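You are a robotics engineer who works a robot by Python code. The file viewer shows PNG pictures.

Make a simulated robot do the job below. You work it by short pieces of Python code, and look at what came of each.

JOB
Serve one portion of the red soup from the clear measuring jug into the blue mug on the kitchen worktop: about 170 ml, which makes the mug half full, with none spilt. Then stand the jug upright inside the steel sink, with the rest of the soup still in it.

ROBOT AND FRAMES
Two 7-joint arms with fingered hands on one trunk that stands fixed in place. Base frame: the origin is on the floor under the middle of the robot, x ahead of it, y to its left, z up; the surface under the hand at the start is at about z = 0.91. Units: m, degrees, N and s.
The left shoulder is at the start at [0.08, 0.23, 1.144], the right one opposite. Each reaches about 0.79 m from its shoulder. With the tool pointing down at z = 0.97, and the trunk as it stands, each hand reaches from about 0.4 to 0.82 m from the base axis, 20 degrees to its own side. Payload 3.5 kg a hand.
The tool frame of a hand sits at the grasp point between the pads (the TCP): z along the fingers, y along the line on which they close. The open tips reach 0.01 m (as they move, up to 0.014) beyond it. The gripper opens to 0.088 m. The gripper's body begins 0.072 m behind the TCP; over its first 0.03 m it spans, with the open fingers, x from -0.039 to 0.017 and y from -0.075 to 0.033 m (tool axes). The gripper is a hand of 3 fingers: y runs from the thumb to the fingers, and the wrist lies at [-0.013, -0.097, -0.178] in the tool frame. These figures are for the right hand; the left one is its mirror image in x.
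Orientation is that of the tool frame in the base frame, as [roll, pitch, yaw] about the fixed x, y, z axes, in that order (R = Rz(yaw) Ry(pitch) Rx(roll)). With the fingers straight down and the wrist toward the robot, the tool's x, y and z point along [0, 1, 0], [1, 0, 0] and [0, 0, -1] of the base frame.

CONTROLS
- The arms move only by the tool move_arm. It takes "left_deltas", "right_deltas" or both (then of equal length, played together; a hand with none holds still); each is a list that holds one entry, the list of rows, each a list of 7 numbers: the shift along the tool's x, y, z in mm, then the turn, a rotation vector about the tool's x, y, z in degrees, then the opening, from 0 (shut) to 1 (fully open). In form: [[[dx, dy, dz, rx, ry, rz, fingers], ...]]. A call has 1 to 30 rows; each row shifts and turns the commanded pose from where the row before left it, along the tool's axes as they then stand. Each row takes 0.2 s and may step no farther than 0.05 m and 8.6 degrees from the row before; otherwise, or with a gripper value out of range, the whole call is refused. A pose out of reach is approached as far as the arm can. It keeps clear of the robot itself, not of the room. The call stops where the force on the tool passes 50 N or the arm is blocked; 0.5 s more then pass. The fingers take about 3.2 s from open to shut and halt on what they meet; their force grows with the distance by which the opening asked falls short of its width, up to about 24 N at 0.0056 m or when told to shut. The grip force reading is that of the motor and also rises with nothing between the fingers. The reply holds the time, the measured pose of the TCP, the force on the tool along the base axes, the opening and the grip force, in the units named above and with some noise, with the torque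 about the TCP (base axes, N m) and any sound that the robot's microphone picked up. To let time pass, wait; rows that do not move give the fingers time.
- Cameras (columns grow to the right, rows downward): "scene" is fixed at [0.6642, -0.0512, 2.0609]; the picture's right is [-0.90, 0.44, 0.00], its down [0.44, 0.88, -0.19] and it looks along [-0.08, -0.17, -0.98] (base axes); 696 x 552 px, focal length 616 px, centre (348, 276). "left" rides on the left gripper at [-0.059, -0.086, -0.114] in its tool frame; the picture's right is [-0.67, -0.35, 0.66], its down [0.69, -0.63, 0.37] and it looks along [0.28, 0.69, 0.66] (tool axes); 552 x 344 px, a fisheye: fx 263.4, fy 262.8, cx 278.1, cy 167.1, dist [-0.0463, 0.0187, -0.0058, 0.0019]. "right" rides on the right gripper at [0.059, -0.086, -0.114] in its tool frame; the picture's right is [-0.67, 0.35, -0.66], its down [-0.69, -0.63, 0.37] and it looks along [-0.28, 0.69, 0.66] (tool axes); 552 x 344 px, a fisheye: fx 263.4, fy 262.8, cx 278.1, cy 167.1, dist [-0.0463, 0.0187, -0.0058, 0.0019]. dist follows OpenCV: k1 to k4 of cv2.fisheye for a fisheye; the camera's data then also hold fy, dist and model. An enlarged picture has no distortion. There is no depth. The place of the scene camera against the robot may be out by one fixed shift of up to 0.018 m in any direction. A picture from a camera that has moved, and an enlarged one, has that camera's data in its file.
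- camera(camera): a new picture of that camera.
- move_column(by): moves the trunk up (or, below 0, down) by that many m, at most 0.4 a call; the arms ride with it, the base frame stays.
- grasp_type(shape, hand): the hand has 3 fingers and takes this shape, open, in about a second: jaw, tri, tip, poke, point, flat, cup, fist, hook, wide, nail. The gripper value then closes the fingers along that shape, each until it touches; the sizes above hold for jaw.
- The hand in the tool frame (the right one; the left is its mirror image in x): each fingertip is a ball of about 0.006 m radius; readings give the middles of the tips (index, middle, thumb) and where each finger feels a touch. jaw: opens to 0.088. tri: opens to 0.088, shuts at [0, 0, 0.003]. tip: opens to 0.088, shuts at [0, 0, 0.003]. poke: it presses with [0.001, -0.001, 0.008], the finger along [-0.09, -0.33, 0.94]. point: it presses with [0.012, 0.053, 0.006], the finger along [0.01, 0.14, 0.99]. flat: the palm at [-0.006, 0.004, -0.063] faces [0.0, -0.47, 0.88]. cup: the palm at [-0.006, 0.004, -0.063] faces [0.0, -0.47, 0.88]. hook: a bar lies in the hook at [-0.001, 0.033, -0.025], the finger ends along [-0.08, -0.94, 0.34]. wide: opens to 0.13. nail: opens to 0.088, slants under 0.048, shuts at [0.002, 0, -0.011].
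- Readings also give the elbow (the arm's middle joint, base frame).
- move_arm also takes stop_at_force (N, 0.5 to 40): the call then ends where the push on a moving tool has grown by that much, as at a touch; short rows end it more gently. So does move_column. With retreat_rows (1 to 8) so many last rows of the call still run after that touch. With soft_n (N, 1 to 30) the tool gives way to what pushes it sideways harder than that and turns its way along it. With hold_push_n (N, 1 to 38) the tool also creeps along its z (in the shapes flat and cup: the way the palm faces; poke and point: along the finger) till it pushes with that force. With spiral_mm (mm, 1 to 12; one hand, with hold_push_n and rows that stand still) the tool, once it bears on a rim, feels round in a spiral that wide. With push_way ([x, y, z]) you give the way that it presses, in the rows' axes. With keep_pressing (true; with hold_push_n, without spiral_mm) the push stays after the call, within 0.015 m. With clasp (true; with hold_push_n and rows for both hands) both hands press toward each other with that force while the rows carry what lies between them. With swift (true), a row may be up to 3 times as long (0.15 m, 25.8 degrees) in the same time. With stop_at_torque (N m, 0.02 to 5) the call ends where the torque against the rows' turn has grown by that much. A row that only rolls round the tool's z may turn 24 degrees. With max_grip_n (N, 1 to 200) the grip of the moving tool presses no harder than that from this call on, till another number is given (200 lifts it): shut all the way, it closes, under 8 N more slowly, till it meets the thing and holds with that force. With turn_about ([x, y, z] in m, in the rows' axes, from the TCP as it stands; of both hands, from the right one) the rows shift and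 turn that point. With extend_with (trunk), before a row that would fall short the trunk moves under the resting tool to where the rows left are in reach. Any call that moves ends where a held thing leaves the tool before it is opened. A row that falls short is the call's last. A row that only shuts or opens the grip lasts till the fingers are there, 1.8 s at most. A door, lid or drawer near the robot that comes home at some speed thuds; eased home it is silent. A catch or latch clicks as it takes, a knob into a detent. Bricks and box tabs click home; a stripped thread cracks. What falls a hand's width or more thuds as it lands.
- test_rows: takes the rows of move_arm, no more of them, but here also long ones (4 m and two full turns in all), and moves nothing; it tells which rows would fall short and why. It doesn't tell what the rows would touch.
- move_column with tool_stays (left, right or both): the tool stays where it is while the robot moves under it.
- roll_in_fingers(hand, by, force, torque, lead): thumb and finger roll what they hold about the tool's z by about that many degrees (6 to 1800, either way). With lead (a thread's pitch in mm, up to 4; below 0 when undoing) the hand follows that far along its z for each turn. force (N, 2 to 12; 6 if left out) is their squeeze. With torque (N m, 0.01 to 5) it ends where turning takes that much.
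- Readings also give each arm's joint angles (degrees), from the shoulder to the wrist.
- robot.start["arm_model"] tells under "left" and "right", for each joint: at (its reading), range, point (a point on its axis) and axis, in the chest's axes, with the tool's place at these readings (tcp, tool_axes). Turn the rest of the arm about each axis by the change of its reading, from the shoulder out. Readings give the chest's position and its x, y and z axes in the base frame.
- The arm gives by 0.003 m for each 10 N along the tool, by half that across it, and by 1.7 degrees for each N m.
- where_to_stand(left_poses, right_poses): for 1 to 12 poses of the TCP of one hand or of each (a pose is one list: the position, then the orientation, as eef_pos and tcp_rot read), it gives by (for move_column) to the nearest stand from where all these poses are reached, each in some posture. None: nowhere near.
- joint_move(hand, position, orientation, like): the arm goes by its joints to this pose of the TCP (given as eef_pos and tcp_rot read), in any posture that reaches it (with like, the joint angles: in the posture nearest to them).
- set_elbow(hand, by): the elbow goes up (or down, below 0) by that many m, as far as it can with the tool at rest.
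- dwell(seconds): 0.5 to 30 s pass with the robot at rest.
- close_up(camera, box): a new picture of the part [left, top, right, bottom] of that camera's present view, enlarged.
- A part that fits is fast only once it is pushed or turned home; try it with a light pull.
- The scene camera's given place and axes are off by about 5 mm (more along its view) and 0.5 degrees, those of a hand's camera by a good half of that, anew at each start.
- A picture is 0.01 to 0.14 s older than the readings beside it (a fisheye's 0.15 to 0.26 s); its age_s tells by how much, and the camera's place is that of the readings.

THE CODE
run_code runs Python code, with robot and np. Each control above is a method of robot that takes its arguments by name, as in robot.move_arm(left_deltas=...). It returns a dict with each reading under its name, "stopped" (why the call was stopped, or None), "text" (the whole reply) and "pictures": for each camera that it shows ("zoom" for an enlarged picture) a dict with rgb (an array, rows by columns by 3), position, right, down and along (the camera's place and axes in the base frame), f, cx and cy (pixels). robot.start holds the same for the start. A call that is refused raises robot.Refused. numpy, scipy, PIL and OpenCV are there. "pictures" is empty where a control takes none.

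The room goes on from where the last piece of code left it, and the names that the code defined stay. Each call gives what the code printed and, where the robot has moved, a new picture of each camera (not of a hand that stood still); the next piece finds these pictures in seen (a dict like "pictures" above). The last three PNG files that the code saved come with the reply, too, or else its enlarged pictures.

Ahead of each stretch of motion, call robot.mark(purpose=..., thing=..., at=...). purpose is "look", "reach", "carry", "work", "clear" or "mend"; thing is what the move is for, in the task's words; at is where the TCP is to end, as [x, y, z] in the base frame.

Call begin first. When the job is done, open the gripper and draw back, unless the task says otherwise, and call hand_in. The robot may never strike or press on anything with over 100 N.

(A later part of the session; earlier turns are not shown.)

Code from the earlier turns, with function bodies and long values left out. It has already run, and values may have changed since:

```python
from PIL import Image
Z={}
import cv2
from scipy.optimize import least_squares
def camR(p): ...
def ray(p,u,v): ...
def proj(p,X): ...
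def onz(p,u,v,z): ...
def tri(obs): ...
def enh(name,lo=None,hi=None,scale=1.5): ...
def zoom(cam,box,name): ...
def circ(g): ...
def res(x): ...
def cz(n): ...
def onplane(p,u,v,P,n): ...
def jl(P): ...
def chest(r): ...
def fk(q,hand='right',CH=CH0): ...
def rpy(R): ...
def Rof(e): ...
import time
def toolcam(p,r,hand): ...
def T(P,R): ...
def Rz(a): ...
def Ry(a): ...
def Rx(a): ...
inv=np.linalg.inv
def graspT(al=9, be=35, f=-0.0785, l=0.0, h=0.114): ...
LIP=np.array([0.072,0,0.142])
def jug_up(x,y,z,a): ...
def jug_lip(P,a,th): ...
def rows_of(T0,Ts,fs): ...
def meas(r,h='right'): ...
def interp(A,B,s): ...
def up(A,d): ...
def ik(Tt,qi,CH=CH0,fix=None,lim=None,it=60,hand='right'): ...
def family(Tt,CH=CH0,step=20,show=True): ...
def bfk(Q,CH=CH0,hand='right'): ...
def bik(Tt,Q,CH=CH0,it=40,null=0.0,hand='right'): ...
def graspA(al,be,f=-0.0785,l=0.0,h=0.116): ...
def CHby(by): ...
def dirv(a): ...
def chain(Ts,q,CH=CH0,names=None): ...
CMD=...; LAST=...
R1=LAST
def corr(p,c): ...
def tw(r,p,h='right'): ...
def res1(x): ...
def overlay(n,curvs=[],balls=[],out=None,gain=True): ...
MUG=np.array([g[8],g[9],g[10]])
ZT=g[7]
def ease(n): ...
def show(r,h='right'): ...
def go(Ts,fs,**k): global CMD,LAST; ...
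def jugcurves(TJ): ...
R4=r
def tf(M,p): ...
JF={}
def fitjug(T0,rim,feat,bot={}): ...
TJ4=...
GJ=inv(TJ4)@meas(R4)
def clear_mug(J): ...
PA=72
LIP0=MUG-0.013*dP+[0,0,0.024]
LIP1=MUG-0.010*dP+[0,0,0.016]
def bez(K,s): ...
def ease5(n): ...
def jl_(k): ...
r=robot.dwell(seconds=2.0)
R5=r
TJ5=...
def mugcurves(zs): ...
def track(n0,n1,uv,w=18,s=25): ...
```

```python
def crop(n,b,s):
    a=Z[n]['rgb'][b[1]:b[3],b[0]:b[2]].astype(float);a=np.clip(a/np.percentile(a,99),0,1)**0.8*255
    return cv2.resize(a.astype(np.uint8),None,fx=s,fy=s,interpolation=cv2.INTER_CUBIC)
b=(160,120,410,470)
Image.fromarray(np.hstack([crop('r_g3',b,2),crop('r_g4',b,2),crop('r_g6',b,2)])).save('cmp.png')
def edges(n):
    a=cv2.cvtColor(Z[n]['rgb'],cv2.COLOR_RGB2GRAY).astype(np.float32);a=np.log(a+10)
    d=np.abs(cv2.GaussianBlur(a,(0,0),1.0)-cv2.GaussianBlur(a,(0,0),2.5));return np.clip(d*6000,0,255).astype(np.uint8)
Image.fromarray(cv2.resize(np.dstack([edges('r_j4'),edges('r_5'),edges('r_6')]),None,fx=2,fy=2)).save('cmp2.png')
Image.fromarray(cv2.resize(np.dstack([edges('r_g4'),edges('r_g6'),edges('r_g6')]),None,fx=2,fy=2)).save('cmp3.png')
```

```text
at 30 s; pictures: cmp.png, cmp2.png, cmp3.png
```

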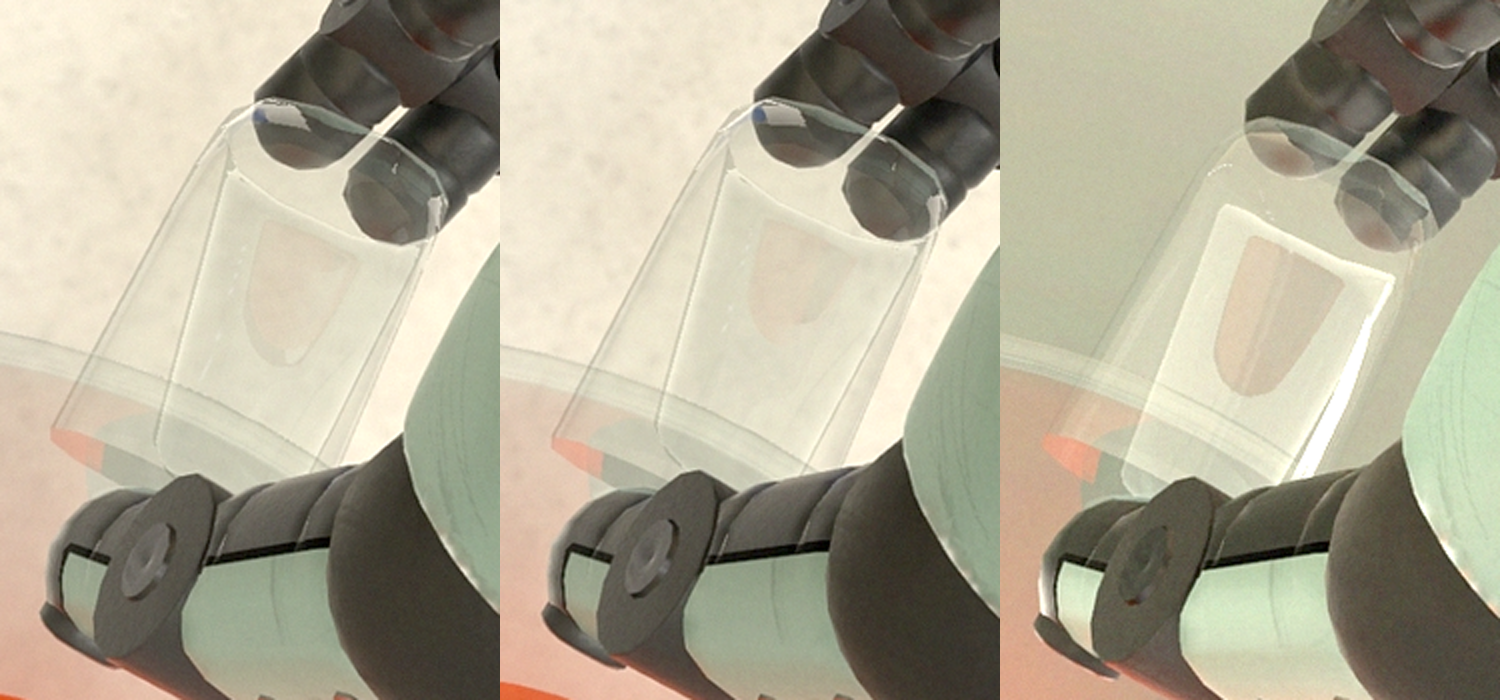

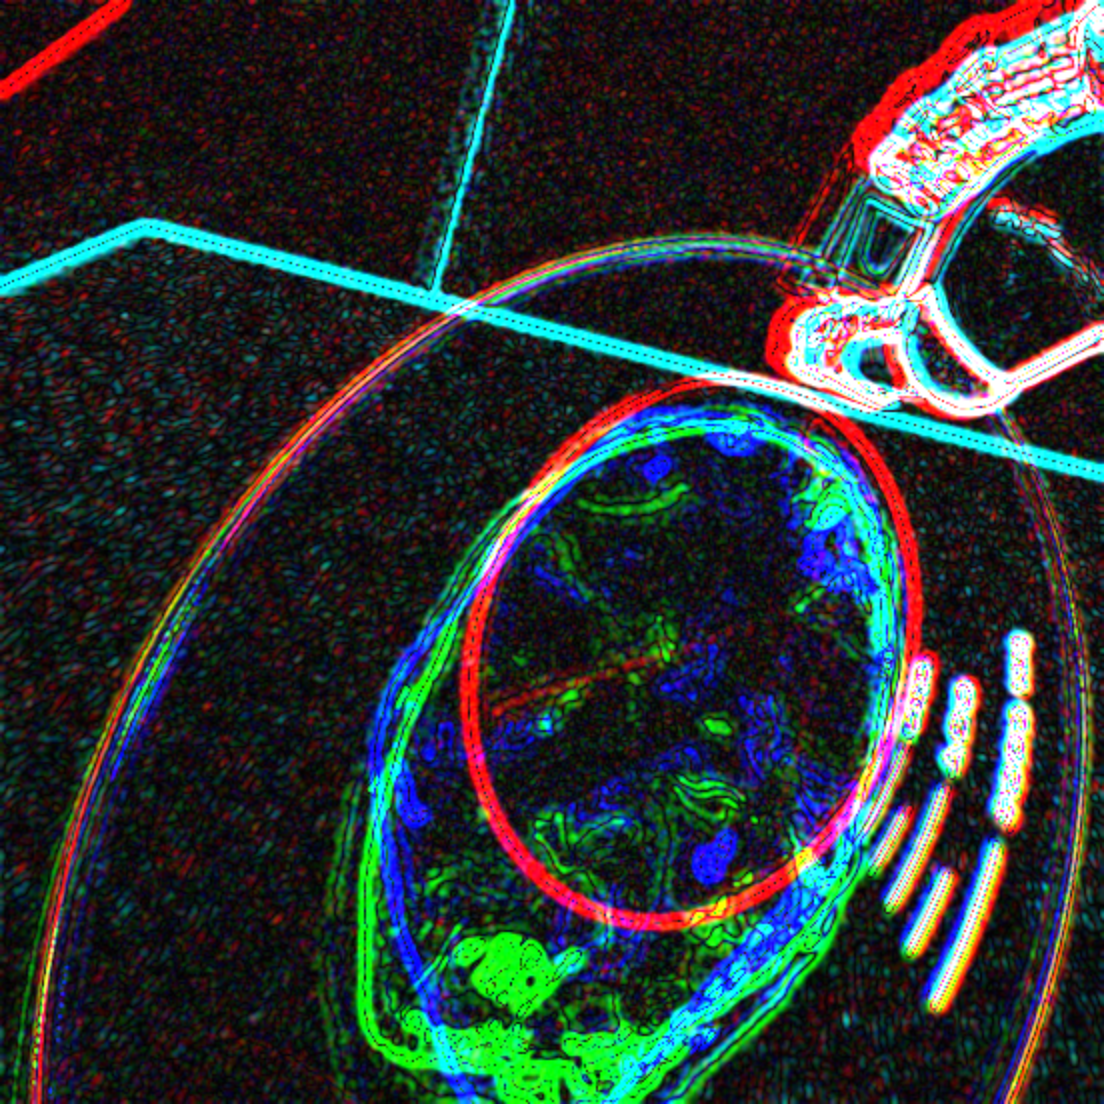

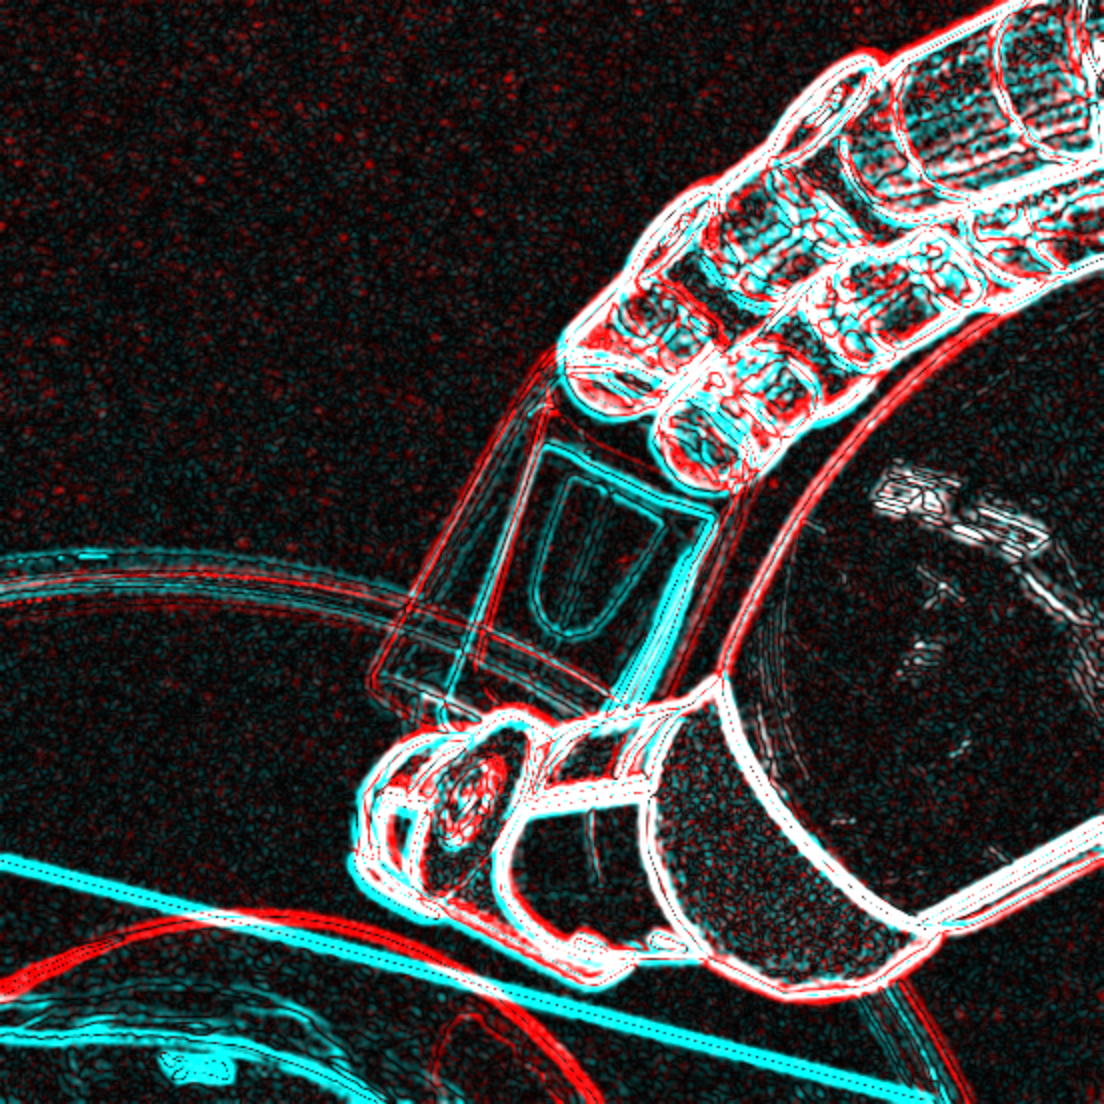

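```python
GJ=inv(TJ5)@CMD
def cur_k():
    J=CMD@inv(GJ);e=rpy(J[:3,:3]);return np.r_[tf(J,LIP),e[2],e[1],e[0]]
def tilt_to(k1,n,hold=0):
    k0=cur_k();k1=np.array(k1,float)
    Ts=[jl_(k0+(k1-k0)*a)@GJ for a in ease(n)]
    return Ts+[Ts[-1]]*hold
PA=71;dP=dirv(PA)
Ts=tilt_to([*(MUG-0.012*dP+[0,0,0.021]),PA,46,-1.5],9)
r=go(Ts,0);R7=r
zoom('right',[185,125,345,285],'r_g7');zoom('right',[65,200,345,344],'r_7');zoom('scene',[165,95,275,205],'s_7');zoom('left',[462,0,512,40],'l_7')
Image.fromarray(np.hstack([crop('r_g4',b,2),crop('r_g6',b,2),crop('r_g7',b,2)])).save('cmp.png')
def strip(ns,name): Image.fromarray(np.hstack([crop(n,(0,0,696,552),1) for n in ns])).save(name+'.png')
strip(['r_7','s_7','l_7'],'st')
```

```text
t 35.1 stop None
right_eef_pos: [0.6454, -0.6377, 1.1234]
right_tcp_rot: [135.4, -20.3, 1.5]
right_ft_force: [-0.3, -1.3, -5.5]
right_wrist_torque: [-0.15, 0.06, 0.01]
right_finger_gap: 0.0355
right_grip_force: 23.9
right_shape: jaw
right_fingertips: [[0.0041, 0.0242, 0.0032], [-0.0088, 0.0262, 0.0024], [-0.0007, -0.0272, 0.0037]]
right_touch: [[0.004, 0.0213, 0.0034], [-0.0092, 0.0218, 0.0025], [-0.0001, -0.0237, 0.0024]]
right_joint angles: [114.8, 61.3, -132.2, 47.7, -155.3, 93.6, -84.7]
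right_elbow: [0.3245, -0.3947, 1.2269]
right joints allow a turn about the tool's z of: [10.0, -90.0]
chest position: [0.0292, -0.003, 1.1168]
err mm [-1.0316 -0.3349  0.0809] deg(tool) [ 0.1522 -0.1622  0.0165]
at 38 s; pictures: scene, right, l_7.png, cmp.png, st.png
```

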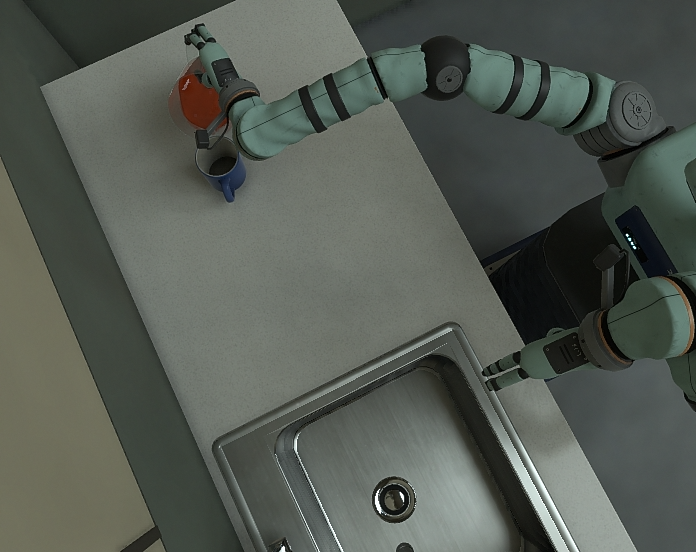

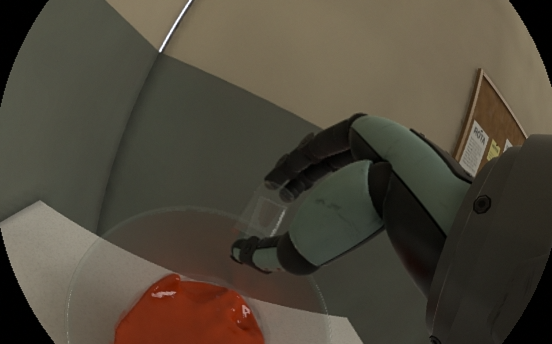

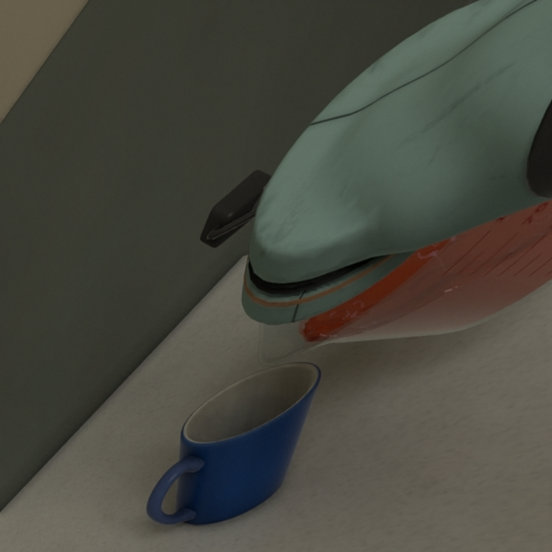

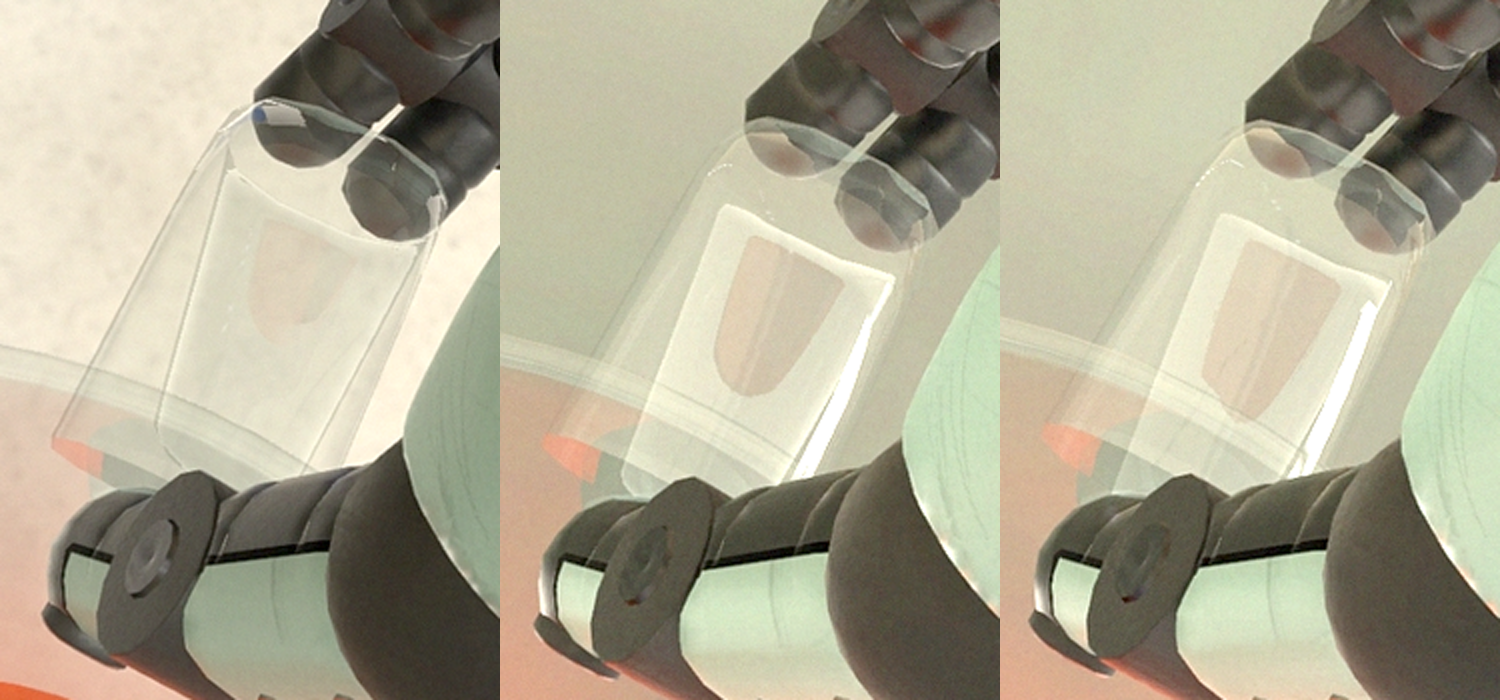

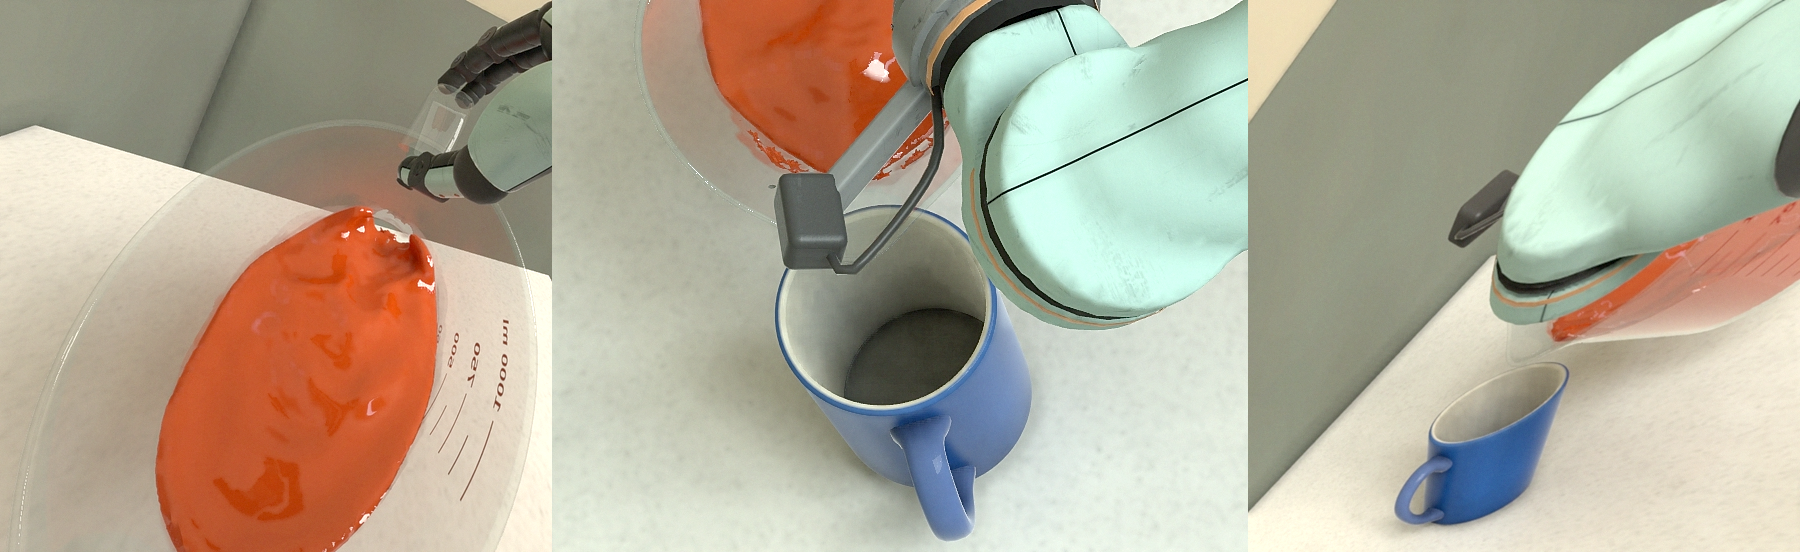

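```python
TJ7=fitjug(meas(R7)@inv(GJ),{'r_7':[(350,120),(280,133),(210,170),(140,238),(85,315),(42,405),(15,500),(515,235),(534,300),(537,390),(522,490)],
 's_7':[(83,20),(90,90),(115,145),(160,190)]},
 [('1000a','r_7',461,501),('1000b','r_7',493,420),('750a','r_7',440,453),('750b','r_7',467,394),('500b','r_7',446,375),('hfar','r_g7',182,336),
  ('spout','l_7',264,360)])
print(rpy(TJ7[:3,:3]),tf(TJ7,LIP)-MUG,clear_mug(TJ7))
print([tf(inv(TJ7),tw(R7,t)) for t in R7['right_fingertips']])
G7=inv(TJ7)@CMD
def backrot(G,a):
    p=np.array([-0.06,0,0.121]);R=Ry(a);return T(p-R@p,R)@G
q=np.array(R7['right_joint angles']);CH=chest(R7)
for pa in (60,70,80):
  for roll in (-3,3):
    print(pa,roll)
    chain([jl_(np.r_[MUG-0.012*dirv(pa)+[0,0,0.02],pa,th,roll])@backrot(G7,br) for th,br in((54,2),(60,4),(64,5),(68,6))],q,CH)
```

```text
fit [ 0.0018 -0.0002  0.0002] [ 1.358  -0.2193 -0.9978] 0.882460385018259
[-0.9279 45.6233 69.6793] [-0.0001 -0.0119  0.0209] (np.float64(0.01), np.float64(0.054), np.float64(0.03))
[array([-0.1014, -0.0055,  0.1197]), array([-0.1034,  0.0061,  0.1141]), array([-0.0501,  0.0004,  0.1209])]
60 -3
   0 [ 115   54 -142   45 -159  107  -89] m 5 e 0.0 elb [ 0.35 -0.37  1.22] wr [ 0.62 -0.41  1.16]
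   1 [ 114   50 -145   44 -162  109  -91] m 2 e 0.0 elb [ 0.36 -0.35  1.21] wr [ 0.63 -0.4   1.14]
   2 [ 113   48 -148   43 -164  110  -93] m -1 e 0.0 elb [ 0.36 -0.35  1.21] wr [ 0.63 -0.39  1.13]
   3 [ 112   46 -150   41 -166  111  -95] m -3 e 0.0 elb [ 0.36 -0.34  1.2 ] wr [ 0.64 -0.39  1.12]
60 3
   0 [ 110   49 -139   33 -156  108  -99] m 8 e 0.0 elb [ 0.36 -0.35  1.2 ] wr [ 0.64 -0.41  1.16]
   1 [ 109   46 -143   30 -159  110 -102] m 4 e 0.0 elb [ 0.37 -0.34  1.18] wr [ 0.65 -0.4   1.15]
   2 [ 108   44 -145   29 -162  110 -103] m 2 e 0.0 elb [ 0.37 -0.33  1.18] wr [ 0.65 -0.39  1.14]
   3 [ 106   42 -147   26 -164  111 -105] m 0 e 0.0 elb [ 0.38 -0.33  1.17] wr [ 0.65 -0.39  1.13]
70 -3
   0 [ 118   58 -142   52 -160   96  -80] m 4 e 0.0 elb [ 0.33 -0.38  1.23] wr [ 0.61 -0.43  1.16]
   1 [ 117   55 -147   52 -164   99  -81] m 0 e 0.0 elb [ 0.34 -0.37  1.23] wr [ 0.61 -0.41  1.14]
   2 [ 117   53 -149   52 -166  101  -82] m -2 e 0.0 elb [ 0.35 -0.36  1.23] wr [ 0.61 -0.41  1.13]
   3 [ 117   51 -152   52 -168  103  -84] m -5 e 0.0 elb [ 0.35 -0.35  1.22] wr [ 0.62 -0.4   1.12]
70 3
   0 [ 114   55 -140   44 -157   98  -90] m 7 e 0.0 elb [ 0.35 -0.37  1.22] wr [ 0.62 -0.42  1.16]
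   1 [ 114   52 -144   44 -161  101  -90] m 3 e 0.0 elb [ 0.35 -0.36  1.21] wr [ 0.63 -0.41  1.15]
   2 [ 114   50 -147   44 -163  103  -91] m 0 e 0.0 elb [ 0.36 -0.35  1.21] wr [ 0.63 -0.4   1.14]
   3 [ 113   48 -149   44 -166  105  -92] m -2 e 0.0 elb [ 0.36 -0.34  1.21] wr [ 0.63 -0.39  1.13]
80 -3
   0 [ 119   61 -143   56 -161   84  -73] m 3 e 0.0 elb [ 0.32 -0.4   1.24] wr [ 0.59 -0.44  1.16]
   1 [ 120   58 -148   58 -166   88  -72] m -2 e 0.0 elb [ 0.33 -0.38  1.24] wr [ 0.59 -0.43  1.14]
   2 [ 120   56 -151   58 -169   91  -72] m -5 e 0.0 elb [ 0.33 -0.38  1.24] wr [ 0.6  -0.42  1.13]
   3 [ 120   54 -154   59 -171   94  -73] m -7 e 0.0 elb [ 0.34 -0.37  1.24] wr [ 0.6  -0.41  1.12]
80 3
   0 [ 116   59 -140   50 -158   87  -82] m 6 e 0.0 elb [ 0.33 -0.39  1.23] wr [ 0.61 -0.43  1.16]
   1 [ 117   56 -145   51 -163   91  -81] m 1 e 0.0 elb [ 0.34 -0.37  1.23] wr [ 0.61 -0.42  1.15]
   2 [ 117   54 -148   52 -166   94  -81] m -2 e 0.0 elb [ 0.34 -0.37  1.23] wr [ 0.61 -0.41  1.14]
   3 [ 117   52 -151   53 -168   97  -81] m -4 e 0.0 elb [ 0.35 -0.36  1.23] wr [ 0.61 -0.41  1.13]
at 38 s; pictures: none, as the robot has not moved
```

```python
a=cv2.GaussianBlur(Z['s_7']['rgb'].astype(np.float32),(0,0),2)
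for n,uv in dict(block=(258,205),block2=(262,250),stalk=(325,135),wall=(260,320),wall2=(320,295),wall3=(390,285),wall4=(370,240),wall5=(285,370),floor=(360,360),soup=(240,80),wrist=(520,220),counter=(150,400)).items():print(n,a[uv[1],uv[0]])
ZF=0.9225
def rin_m(z): return 0.0340+(0.0358-0.0340)*(z-ZF)/(MUG[2]-ZF)
def vol_m(z): return np.pi*(z-ZF)*(0.034**2+0.034*rin_m(z)+rin_m(z)**2)/3*1e6
print('cap',vol_m(MUG[2]),[ (z,round(vol_m(z))) for z in (0.96,0.965,0.968,0.97)])
c=cz('s_7');U,V=np.meshgrid(np.arange(696),np.arange(552))
D=np.stack([(U-c['cx'])/c['f'],(V-c['cy'])/c['f'],np.ones(U.shape)],-1)@camR(c).T
def radat(z):
    P=c['position']+D*((z-c['position'][2])/D[...,2])[...,None];return np.hypot(P[...,0]-MUG[0],P[...,1]-MUG[1])
OPEN=radat(MUG[2])<0.0335
ZW=np.full(U.shape,np.nan)
for z in np.arange(MUG[2],ZF-0.0001,-0.0005): ZW[OPEN&(radat(z)<rin_m(z))]=z
def level(n,dbg=False):
    a=cv2.GaussianBlur(Z[n]['rgb'][195:420,220:450].astype(np.float32),(0,0),1.5);R_,G_,B_=a[...,0],a[...,1],a[...,2]
    zw=ZW[195:420,220:450]
    red=R_>1.7*G_
    wall=(~red)&(R_>1.1*B_)&(R_>0.97*G_)&(R_<110)&(G_>14)&np.isfinite(zw)
    wall=cv2.morphologyEx(wall.astype(np.uint8),cv2.MORPH_OPEN,np.ones((7,7),np.uint8))>0
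    nl,lab=cv2.connectedComponents(wall.astype(np.uint8))
    for i in range(1,nl):
        if np.nanmax(zw[lab==i])<0.98: wall[lab==i]=False
    zs=np.sort(zw[wall])
    if dbg:
        o=np.clip(Z[n]['rgb'][195:420,220:450]*2.0,0,255).astype(np.uint8);o2=o.copy();o2[wall]=(0,0,255);return np.vstack([o,o2])
    return float(vol_m(zs[60])) if len(zs)>200 else None
print(level('s_5'),level('s_7'))
Image.fromarray(np.hstack([level('s_5',1),level('s_7',1)])).save('dbg.png')
```

```text
block [31.6083 34.2078 32.4179]
block2 [26.0887 27.4594 25.8906]
stalk [55.1866 58.9709 55.293 ]
wall [61.9904 64.7274 58.416 ]
wall2 [35.3198 36.2703 30.873 ]
wall3 [28.6924 28.4616 21.9211]
wall4 [45.9126 45.9395 37.2647]
wall5 [36.246  37.4292 32.0327]
floor [19.5747 19.5618 15.0363]
soup [73.0733 29.8398 15.0718]
wrist [ 89.6166 114.8445 106.279 ]
counter [75.9105 76.0615 66.4204]
cap 332.4429874306497 [(0.96, 139), (0.965, 158), (0.968, 170), (0.97, 178)]
12.22772067376787 14.05156095817021
at 38 s; pictures: dbg.png
```

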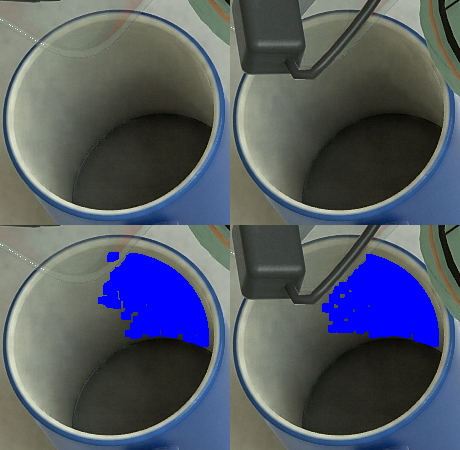

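```python
tc=lambda n,r:toolcam(cz(n),r,'right')
BLK,e=tri([(tc('s_5',R5),236,146),(tc('s_7',R7),258,220),(tc('s_g4',R4),335,228),(tc('s_hand1',R1),335,428)]);print(BLK,e)
STK,e=tri([(tc('s_5',R5),350,30),(tc('s_7',R7),362,95),(tc('s_g4',R4),415,165),(tc('s_hand1',R1),465,335)]);print(STK,e)
def level(n,Tt,dbg=False):
    a=cv2.GaussianBlur(Z[n]['rgb'][195:420,220:450].astype(np.float32),(0,0),2);R_,G_,B_=a[...,0],a[...,1],a[...,2]
    zw=ZW[195:420,220:450]
    m=np.zeros(zw.shape,np.uint8);p=(proj(c,tf(Tt,np.array([BLK,STK])))-[220,195]).round().astype(int)
    cv2.rectangle(m,(int(p[0,0]-38),int(p[0,1]-52)),(int(p[0,0]+38),int(p[0,1]+52)),1,-1);cv2.line(m,tuple(map(int,p[0])),tuple(map(int,p[1])),1,40)
    red=R_>1.6*G_
    wall=(~red)&(R_+G_>2.13*B_)&(R_>0.93*G_)&(R_<110)&(G_>14)&np.isfinite(zw)&(m==0)
    wall=cv2.morphologyEx(wall.astype(np.uint8),cv2.MORPH_OPEN,np.ones((5,5),np.uint8))>0
    nl,lab=cv2.connectedComponents(wall.astype(np.uint8))
    for i in range(1,nl):
        if np.nanmax(zw[lab==i])<0.975: wall[lab==i]=False
    zs=np.sort(zw[wall])
    if dbg:
        o=np.clip(Z[n]['rgb'][195:420,220:450]*2.0,0,255).astype(np.uint8);o2=o.copy();o2[wall]=(0,0,255);o2[m>0]=o2[m>0]//2+np.array([0,100,0],np.uint8);return np.vstack([o,o2])
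    return float(vol_m(zs[30])) if len(zs)>200 else None
t=time.time();print(level('s_5',meas(R5)),level('s_7',meas(R7)),time.time()-t)
PA=68;dP=dirv(PA)
GJ=G7.copy()
kp=lambda th:[*(MUG-0.011*dP+[0,0,0.015]),PA,th,1.5]
print(cur_k())
ths=list(range(48,74,2))
print(robot.test_rows(right_deltas=[rows_of(CMD,[jl_(np.array(kp(t)))@GJ for t in ths],[0]*30)])['text'],ths)
print([clear_mug(jl_(np.array(kp(t)))) for t in (48,52,56,60)])
Image.fromarray(np.hstack([level('s_5',meas(R5),1),level('s_7',meas(R7),1)]+[level('s_5',jl_(np.array(kp(t)))@GJ,1) for t in (56,60,64)])).save('dbg.png')
```

```text
[ 0.0617 -0.095  -0.1255] [0.0004, 0.0006, 0.0007, 0.0005]
[ 0.0153 -0.07   -0.1158] [0.0007, 0.0018, 0.0008, 0.0013]
1.3079565953909718 1.3079565953909718 0.01014399528503418
[ 0.6868 -0.5265  1.0302 69.6793 45.6233 -0.9279]
right hand would fall short: row 13 (row 13: joint 3, 5 at its end (1 is at the shoulder); short by 0.004 m and 2.0 degrees; another posture of the arm reaches the last pose; with extend_with the robot looks for a place from which the rows are in reach)
right fingertips at the last pose, as now bent (base frame): [[0.661, -0.596, 1.182], [0.647, -0.597, 1.181], [0.662, -0.577, 1.134]] [48, 50, 52, 54, 56, 58, 60, 62, 64, 66, 68, 70, 72]
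[(np.float64(0.005), np.float64(0.049), np.float64(0.029)), (np.float64(0.008), np.float64(0.049), np.float64(0.037)), (np.float64(0.01), np.float64(0.049), np.float64(0.046)), (np.float64(0.012), np.float64(0.049), np.float64(0.055))]
at 42 s; pictures: scene, dbg.png
```

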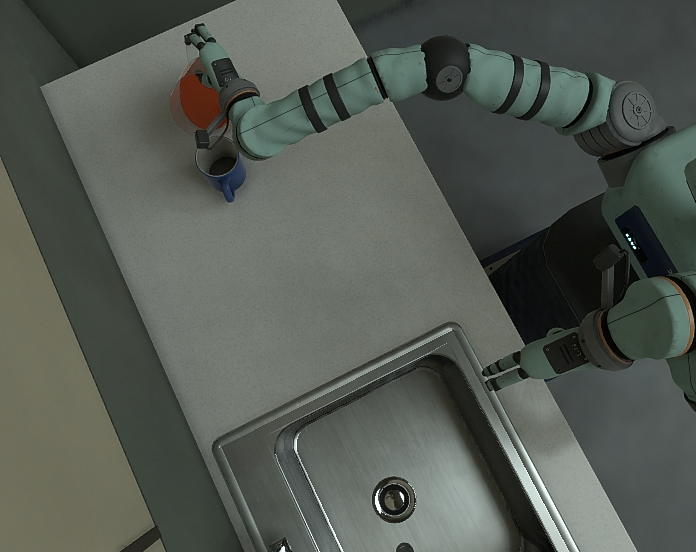

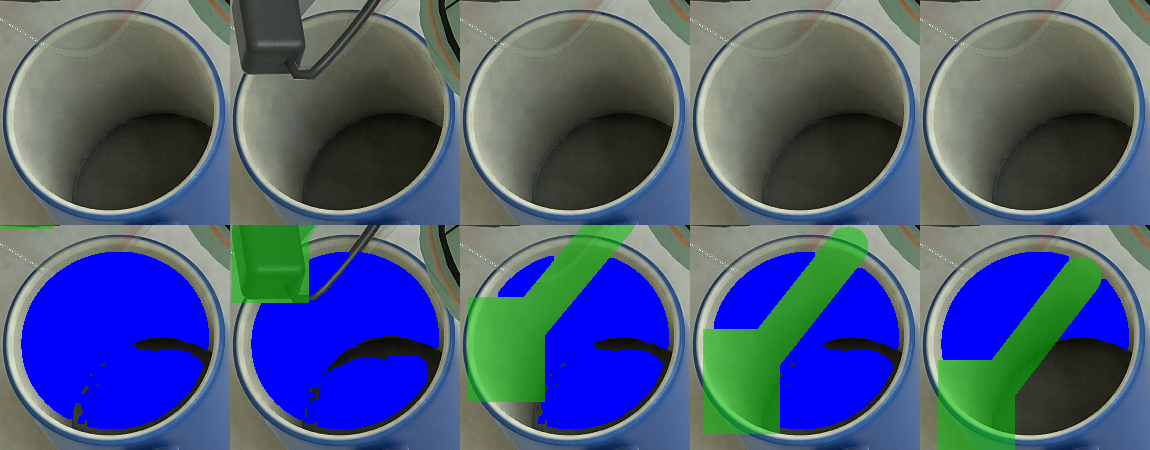

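```python
kp=lambda th,dz=0.017:[*(MUG-0.011*dP+[0,0,dz]),PA,th,1.5]
def goq(Ts,fs=0,**k):
    global CMD,LAST
    r=robot.move_arm(right_deltas=[rows_of(CMD,Ts,[fs]*len(Ts))],**k); LAST=r
    CMD=Ts[-1].copy() if not r['stopped'] else meas(r)
    return r
robot.mark(purpose='work',thing='red soup into the blue mug',at=[float(v) for v in (jl_(np.array(kp(62)))@GJ)[:3,3]])
log=[];dbg=[];th=55.0;TARGET=166
try:
    r=goq(tilt_to(kp(th),9,3))
    for i in range(22):
        n='s_p%d'%i;zoom('scene',[165,95,275,205],n) if False else Z.__setitem__(n,robot.close_up(camera='scene',box=[165,95,275,205])['pictures']['zoom'])
        tnow=r['time_s'];vv=level(n,meas(r));fz=r.get('right_mean force',r['right_ft_force'])[2];vf=(5.55+fz)/9.81/1.02*1000
        est=vf if vv is None else max(vv,vf-15)
        rate=max(0,(est-log[-1][4])/(tnow-log[-1][0])) if log else est/1.5
        log.append((tnow,th,vv,vf,est,rate,r['right_finger_gap']));dbg.append((n,meas(r)))
        if r['stopped'] or r['right_finger_gap']<0.031: print('abort',r['stopped']);break
        left=(TARGET-est)/max(rate,1)-1.0
        if left<1.3:
            if left>0: time.sleep(left)
            break
        if est<50 and rate<25: st=2.5
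        elif est<105 and rate<18: st=1.5
        elif rate<8: st=1.0
        else: st=0
        if th+st>70.1: st=0
        if st: th+=st; r=goq(tilt_to(kp(th),2,3))
        else: r=robot.dwell(seconds=0.5)
finally:
    k0=cur_k();k1=np.array(kp(42,0.03))
    r=goq([jl_(k0+(k1-k0)*a)@GJ for a in (0.12,0.32,0.54,0.73,0.87,0.96,1)])
for l in log:print([None if v is None else round(float(v),4 if j==6 else 1) for j,v in enumerate(l)])
r=robot.dwell(seconds=1.5);show(r);R8=r
zoom('scene',[165,95,275,205],'s_8');zoom('right',[185,125,345,285],'r_g8');zoom('right',[65,200,345,344],'r_8');zoom('left',[462,0,512,40],'l_8')
print(level('s_8',meas(r)))
Image.fromarray(np.hstack([level(n,M,1) for n,M in dbg])).save('dbg.png')
Image.fromarray(np.hstack([crop('r_g4',b,2),crop('r_g7',b,2),crop('r_g8',b,2)])).save('cmp.png')
strip(['r_8','s_8','l_8'],'st')
```

```text
[45.4, 55.0, 1.3, -41.0, 1.3, 0.9, 0.0352]
[47.5, 57.5, 1.3, 30.0, 15.0, 6.5, 0.0338]
[49.3, 60.0, 1.3, 31.0, 16.0, 0.6, 0.0337]
[51.2, 62.5, 1.3, 56.0, 41.0, 13.1, 0.0337]
[53.2, 65.0, 97.3, 95.9, 97.3, 28.2, 0.0336]
[54.6, 65.0, 119.9, 100.9, 119.9, 16.1, 0.0336]
[55.9, 65.0, 131.2, 111.9, 131.2, 8.7, 0.0336]
[57.2, 65.0, 140.7, 124.9, 140.7, 7.3, 0.0335]
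[59.1, 66.0, 154.0, 105.9, 154.0, 7.0, 0.0337]
t 63.9 stop None
right_eef_pos: [0.6361, -0.6386, 1.1258]
right_tcp_rot: [139.5, -19.9, -3.5]
right_ft_force: [1.0, 0.1, -3.7]
right_mean force: [0.04, 0.09, -3.9]
right_wrist_torque: [-0.01, 0.05, 0.0]
right_finger_gap: 0.0335
right_grip_force: 24.2
right_shape: jaw
right_fingertips: [[0.0041, 0.0242, 0.0024], [-0.0096, 0.0256, 0.0029], [-0.0006, -0.0271, 0.0018]]
right_touch: [[0.0035, 0.0209, 0.0036], [-0.0089, 0.0216, 0.004], [-0.0009, -0.0236, 0.0017]]
right_joint angles: [115.0, 60.6, -132.0, 44.3, -151.0, 95.6, -88.9]
right_elbow: [0.3253, -0.3901, 1.2249]
chest position: [0.0281, -0.0014, 1.1152]
152.11698521262932
at 64 s; pictures: scene, right, l_8.png, cmp.png, st.png
```

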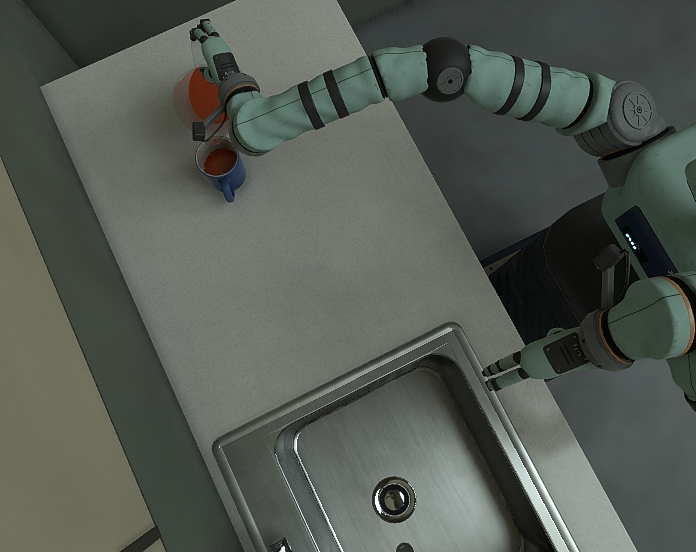

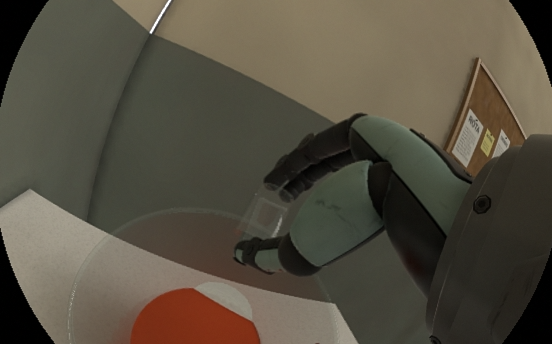

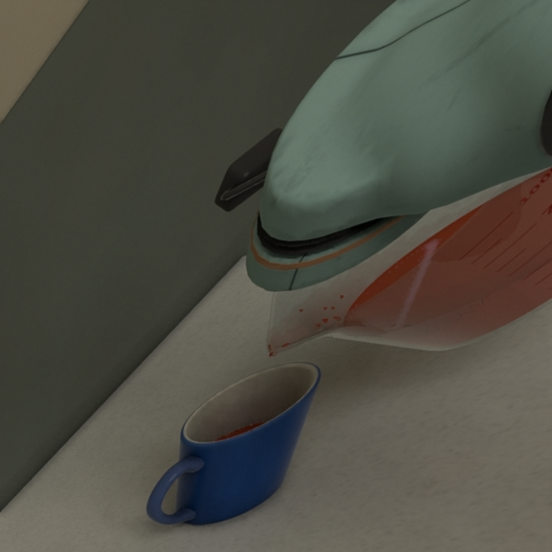

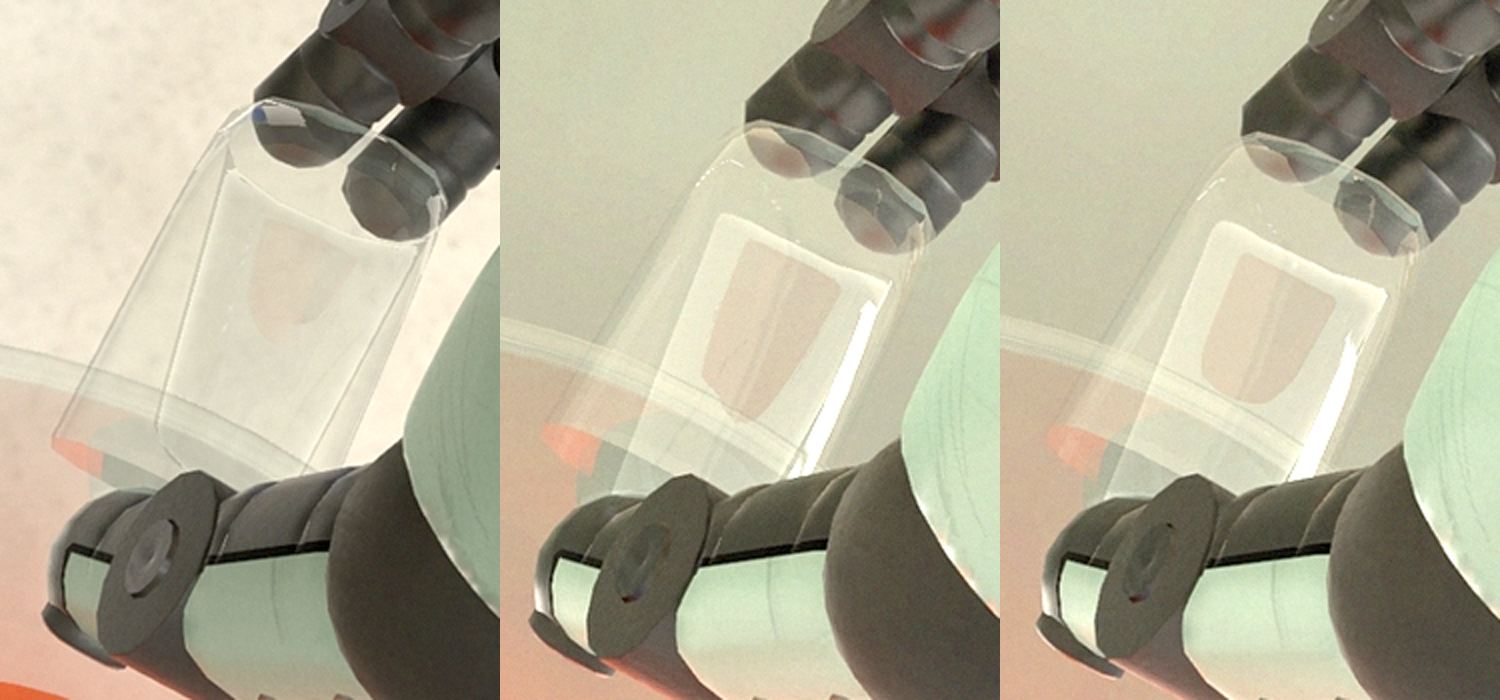

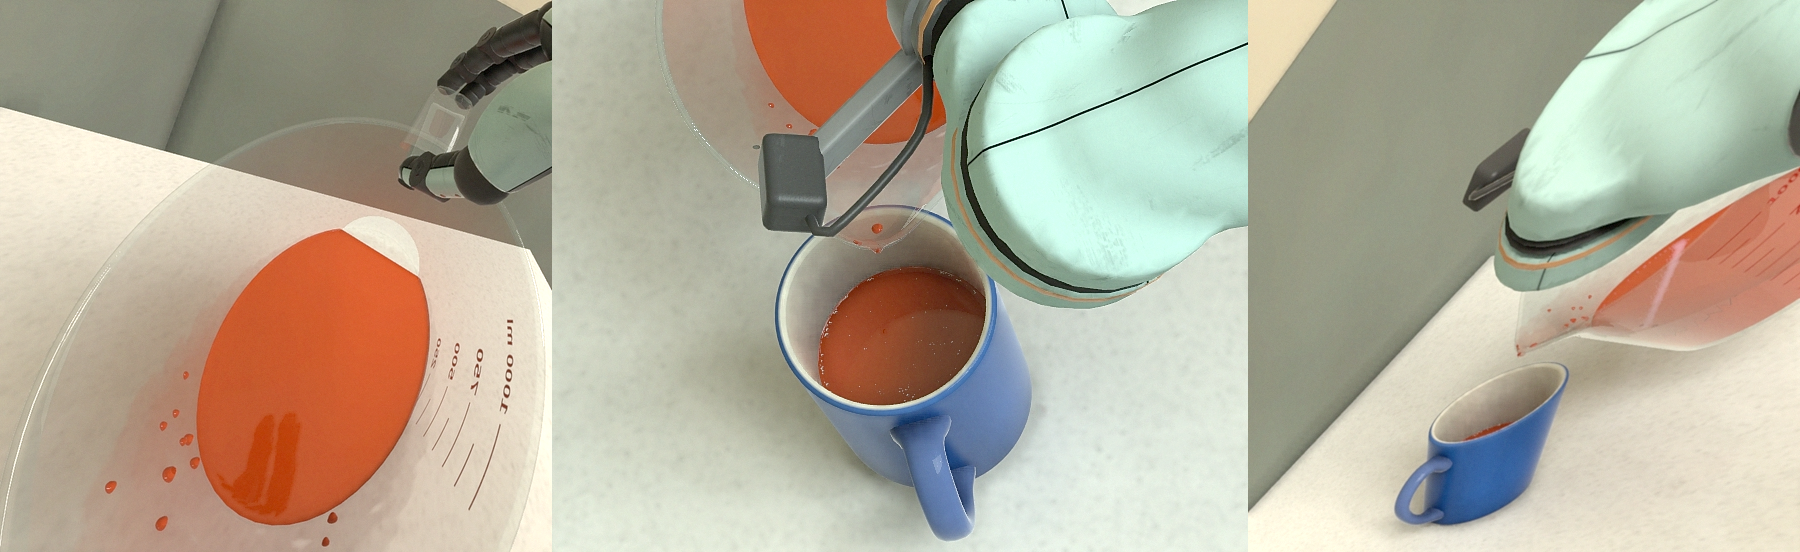

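```python
a=cv2.GaussianBlur(Z['s_8']['rgb'].astype(np.float32),(0,0),1.2)
red=((a[...,0]>1.5*a[...,1])&OPEN).astype(np.uint8)
red=cv2.morphologyEx(red,cv2.MORPH_CLOSE,np.ones((5,5),np.uint8))
cn=max(cv2.findContours(red,cv2.RETR_EXTERNAL,cv2.CHAIN_APPROX_NONE)[0],key=len)[:,0]
inner=cv2.erode(OPEN.astype(np.uint8),np.ones((7,7),np.uint8))>0
cn=cn[inner[cn[:,1],cn[:,0]]]
def fitc(P,r=None):
    f=lambda p:[np.linalg.norm((onz(c,u,v,p[0])-MUG)[:2])-(p[1] if r is None else r) for u,v in P]
    s=least_squares(f,[0.96,0.035],loss='soft_l1',f_scale=0.0005);return s.x,np.std(s.fun)
print('level',len(cn),fitc(cn[::3]),[fitc(cn[::3],r)[0][0] for r in (0.034,0.035,0.0358)])
# floor edge in the empty mug
gimg=np.log(cv2.GaussianBlur((Z['s_5']['rgb'].astype(np.float32)+Z['s_7']['rgb']).mean(2),(0,0),1.2))
from scipy.ndimage import map_coordinates
fl=[]
for ph in np.radians(np.arange(-135,-15,3)):
    rs_=np.linspace(0.029,0.039,51);uv=proj(c,np.c_[MUG[0]+rs_*np.cos(ph),MUG[1]+rs_*np.sin(ph),0*rs_+0.9245])
    v=map_coordinates(gimg,uv[:,::-1].T,order=1);fl.append(uv[np.argmax(np.gradient(v))])
print('floor',fitc(fl),[fitc(fl,r)[0][0] for r in (0.033,0.034,0.035,0.0358)])
print('rim',MUG[2],'table',ZT)
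for n in('s_8','l_8'):overlay(n,mugcurves([(MUG[2],0.0394),(0.967,0.035)]))
Image.fromarray(np.hstack([level(n,M,1)[:225] for n,M in dbg])).save('dbg.png')
```

```text
level 205 (array([0.9626, 0.0355]), np.float64(0.0003446699408335869)) [np.float64(0.9663694900576066), np.float64(0.9638514054574286), np.float64(0.9617903866368178)]
floor (array([0.9242, 0.0339]), np.float64(0.0008897497319698916)) [np.float64(0.926424660701005), np.float64(0.9239292218278324), np.float64(0.9214316142899054), np.float64(0.9194145127198966)]
rim 1.0093600728007104 table 0.9161992446435703
at 64 s; pictures: s_8_o.png, l_8_o.png
```

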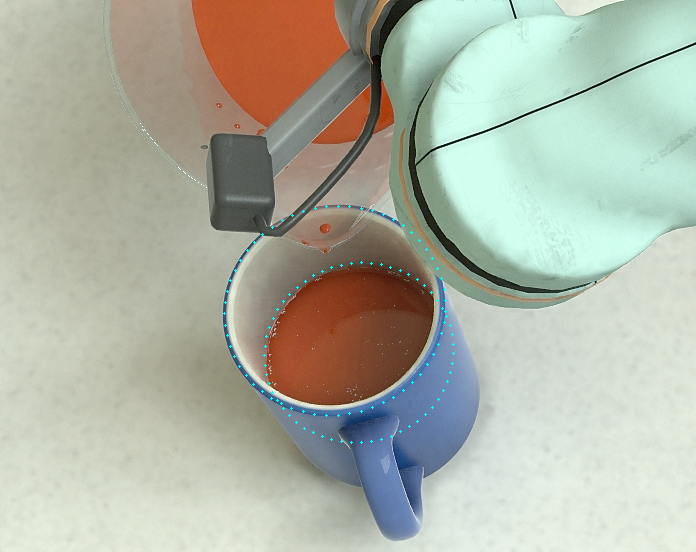

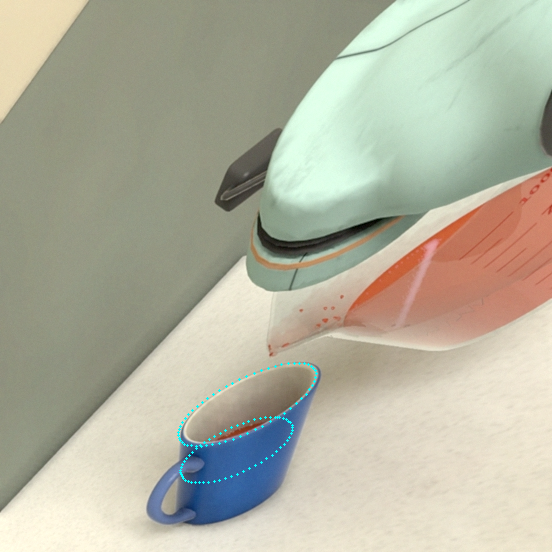

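```python
im=np.hstack([level(n,M,1) for n,M in dbg[3:]]+[level('s_8',meas(R8),1)])
Image.fromarray(im).save('dbg2.png')
Image.fromarray(np.hstack([crop(n,(150,120,520,480),1.4) for n,M in (dbg[3],dbg[5],dbg[8])])).save('dbg3.png')
TJ8=fitjug(meas(R8)@inv(GJ),{'r_8':[(350,117),(280,130),(210,165),(140,228),(80,315),(35,410),(8,500),(515,232),(536,300),(542,390),(530,490)],
 's_8':[(103,20),(112,75),(140,130),(180,170)]},
 [('1000a','r_8',470,510),('1000b','r_8',500,425),('750a','r_8',445,462),('750b','r_8',472,401),('500a','r_8',428,430),('500b','r_8',449,380),('hfar','r_g8',184,338),
  ('spout','l_8',269,357),('spout','s_8',322,252)])
print(rpy(TJ8[:3,:3]),tf(TJ8,LIP)-MUG,clear_mug(TJ8))
print([tf(inv(TJ8),tw(R8,t)) for t in R8['right_fingertips']])
```

```text
fit [ 0.0007 -0.002   0.0005] [-1.0963  0.2539  1.0786] 0.6160212377562038
[ 1.5531 42.2362 69.2882] [-0.0054 -0.0078  0.0303] (np.float64(0.013), np.float64(0.059), np.float64(0.032))
[array([-0.1022, -0.0043,  0.1198]), array([-0.1033,  0.0076,  0.1129]), array([-0.051 ,  0.0009,  0.1222])]
at 64 s; pictures: dbg2.png, dbg3.png
```

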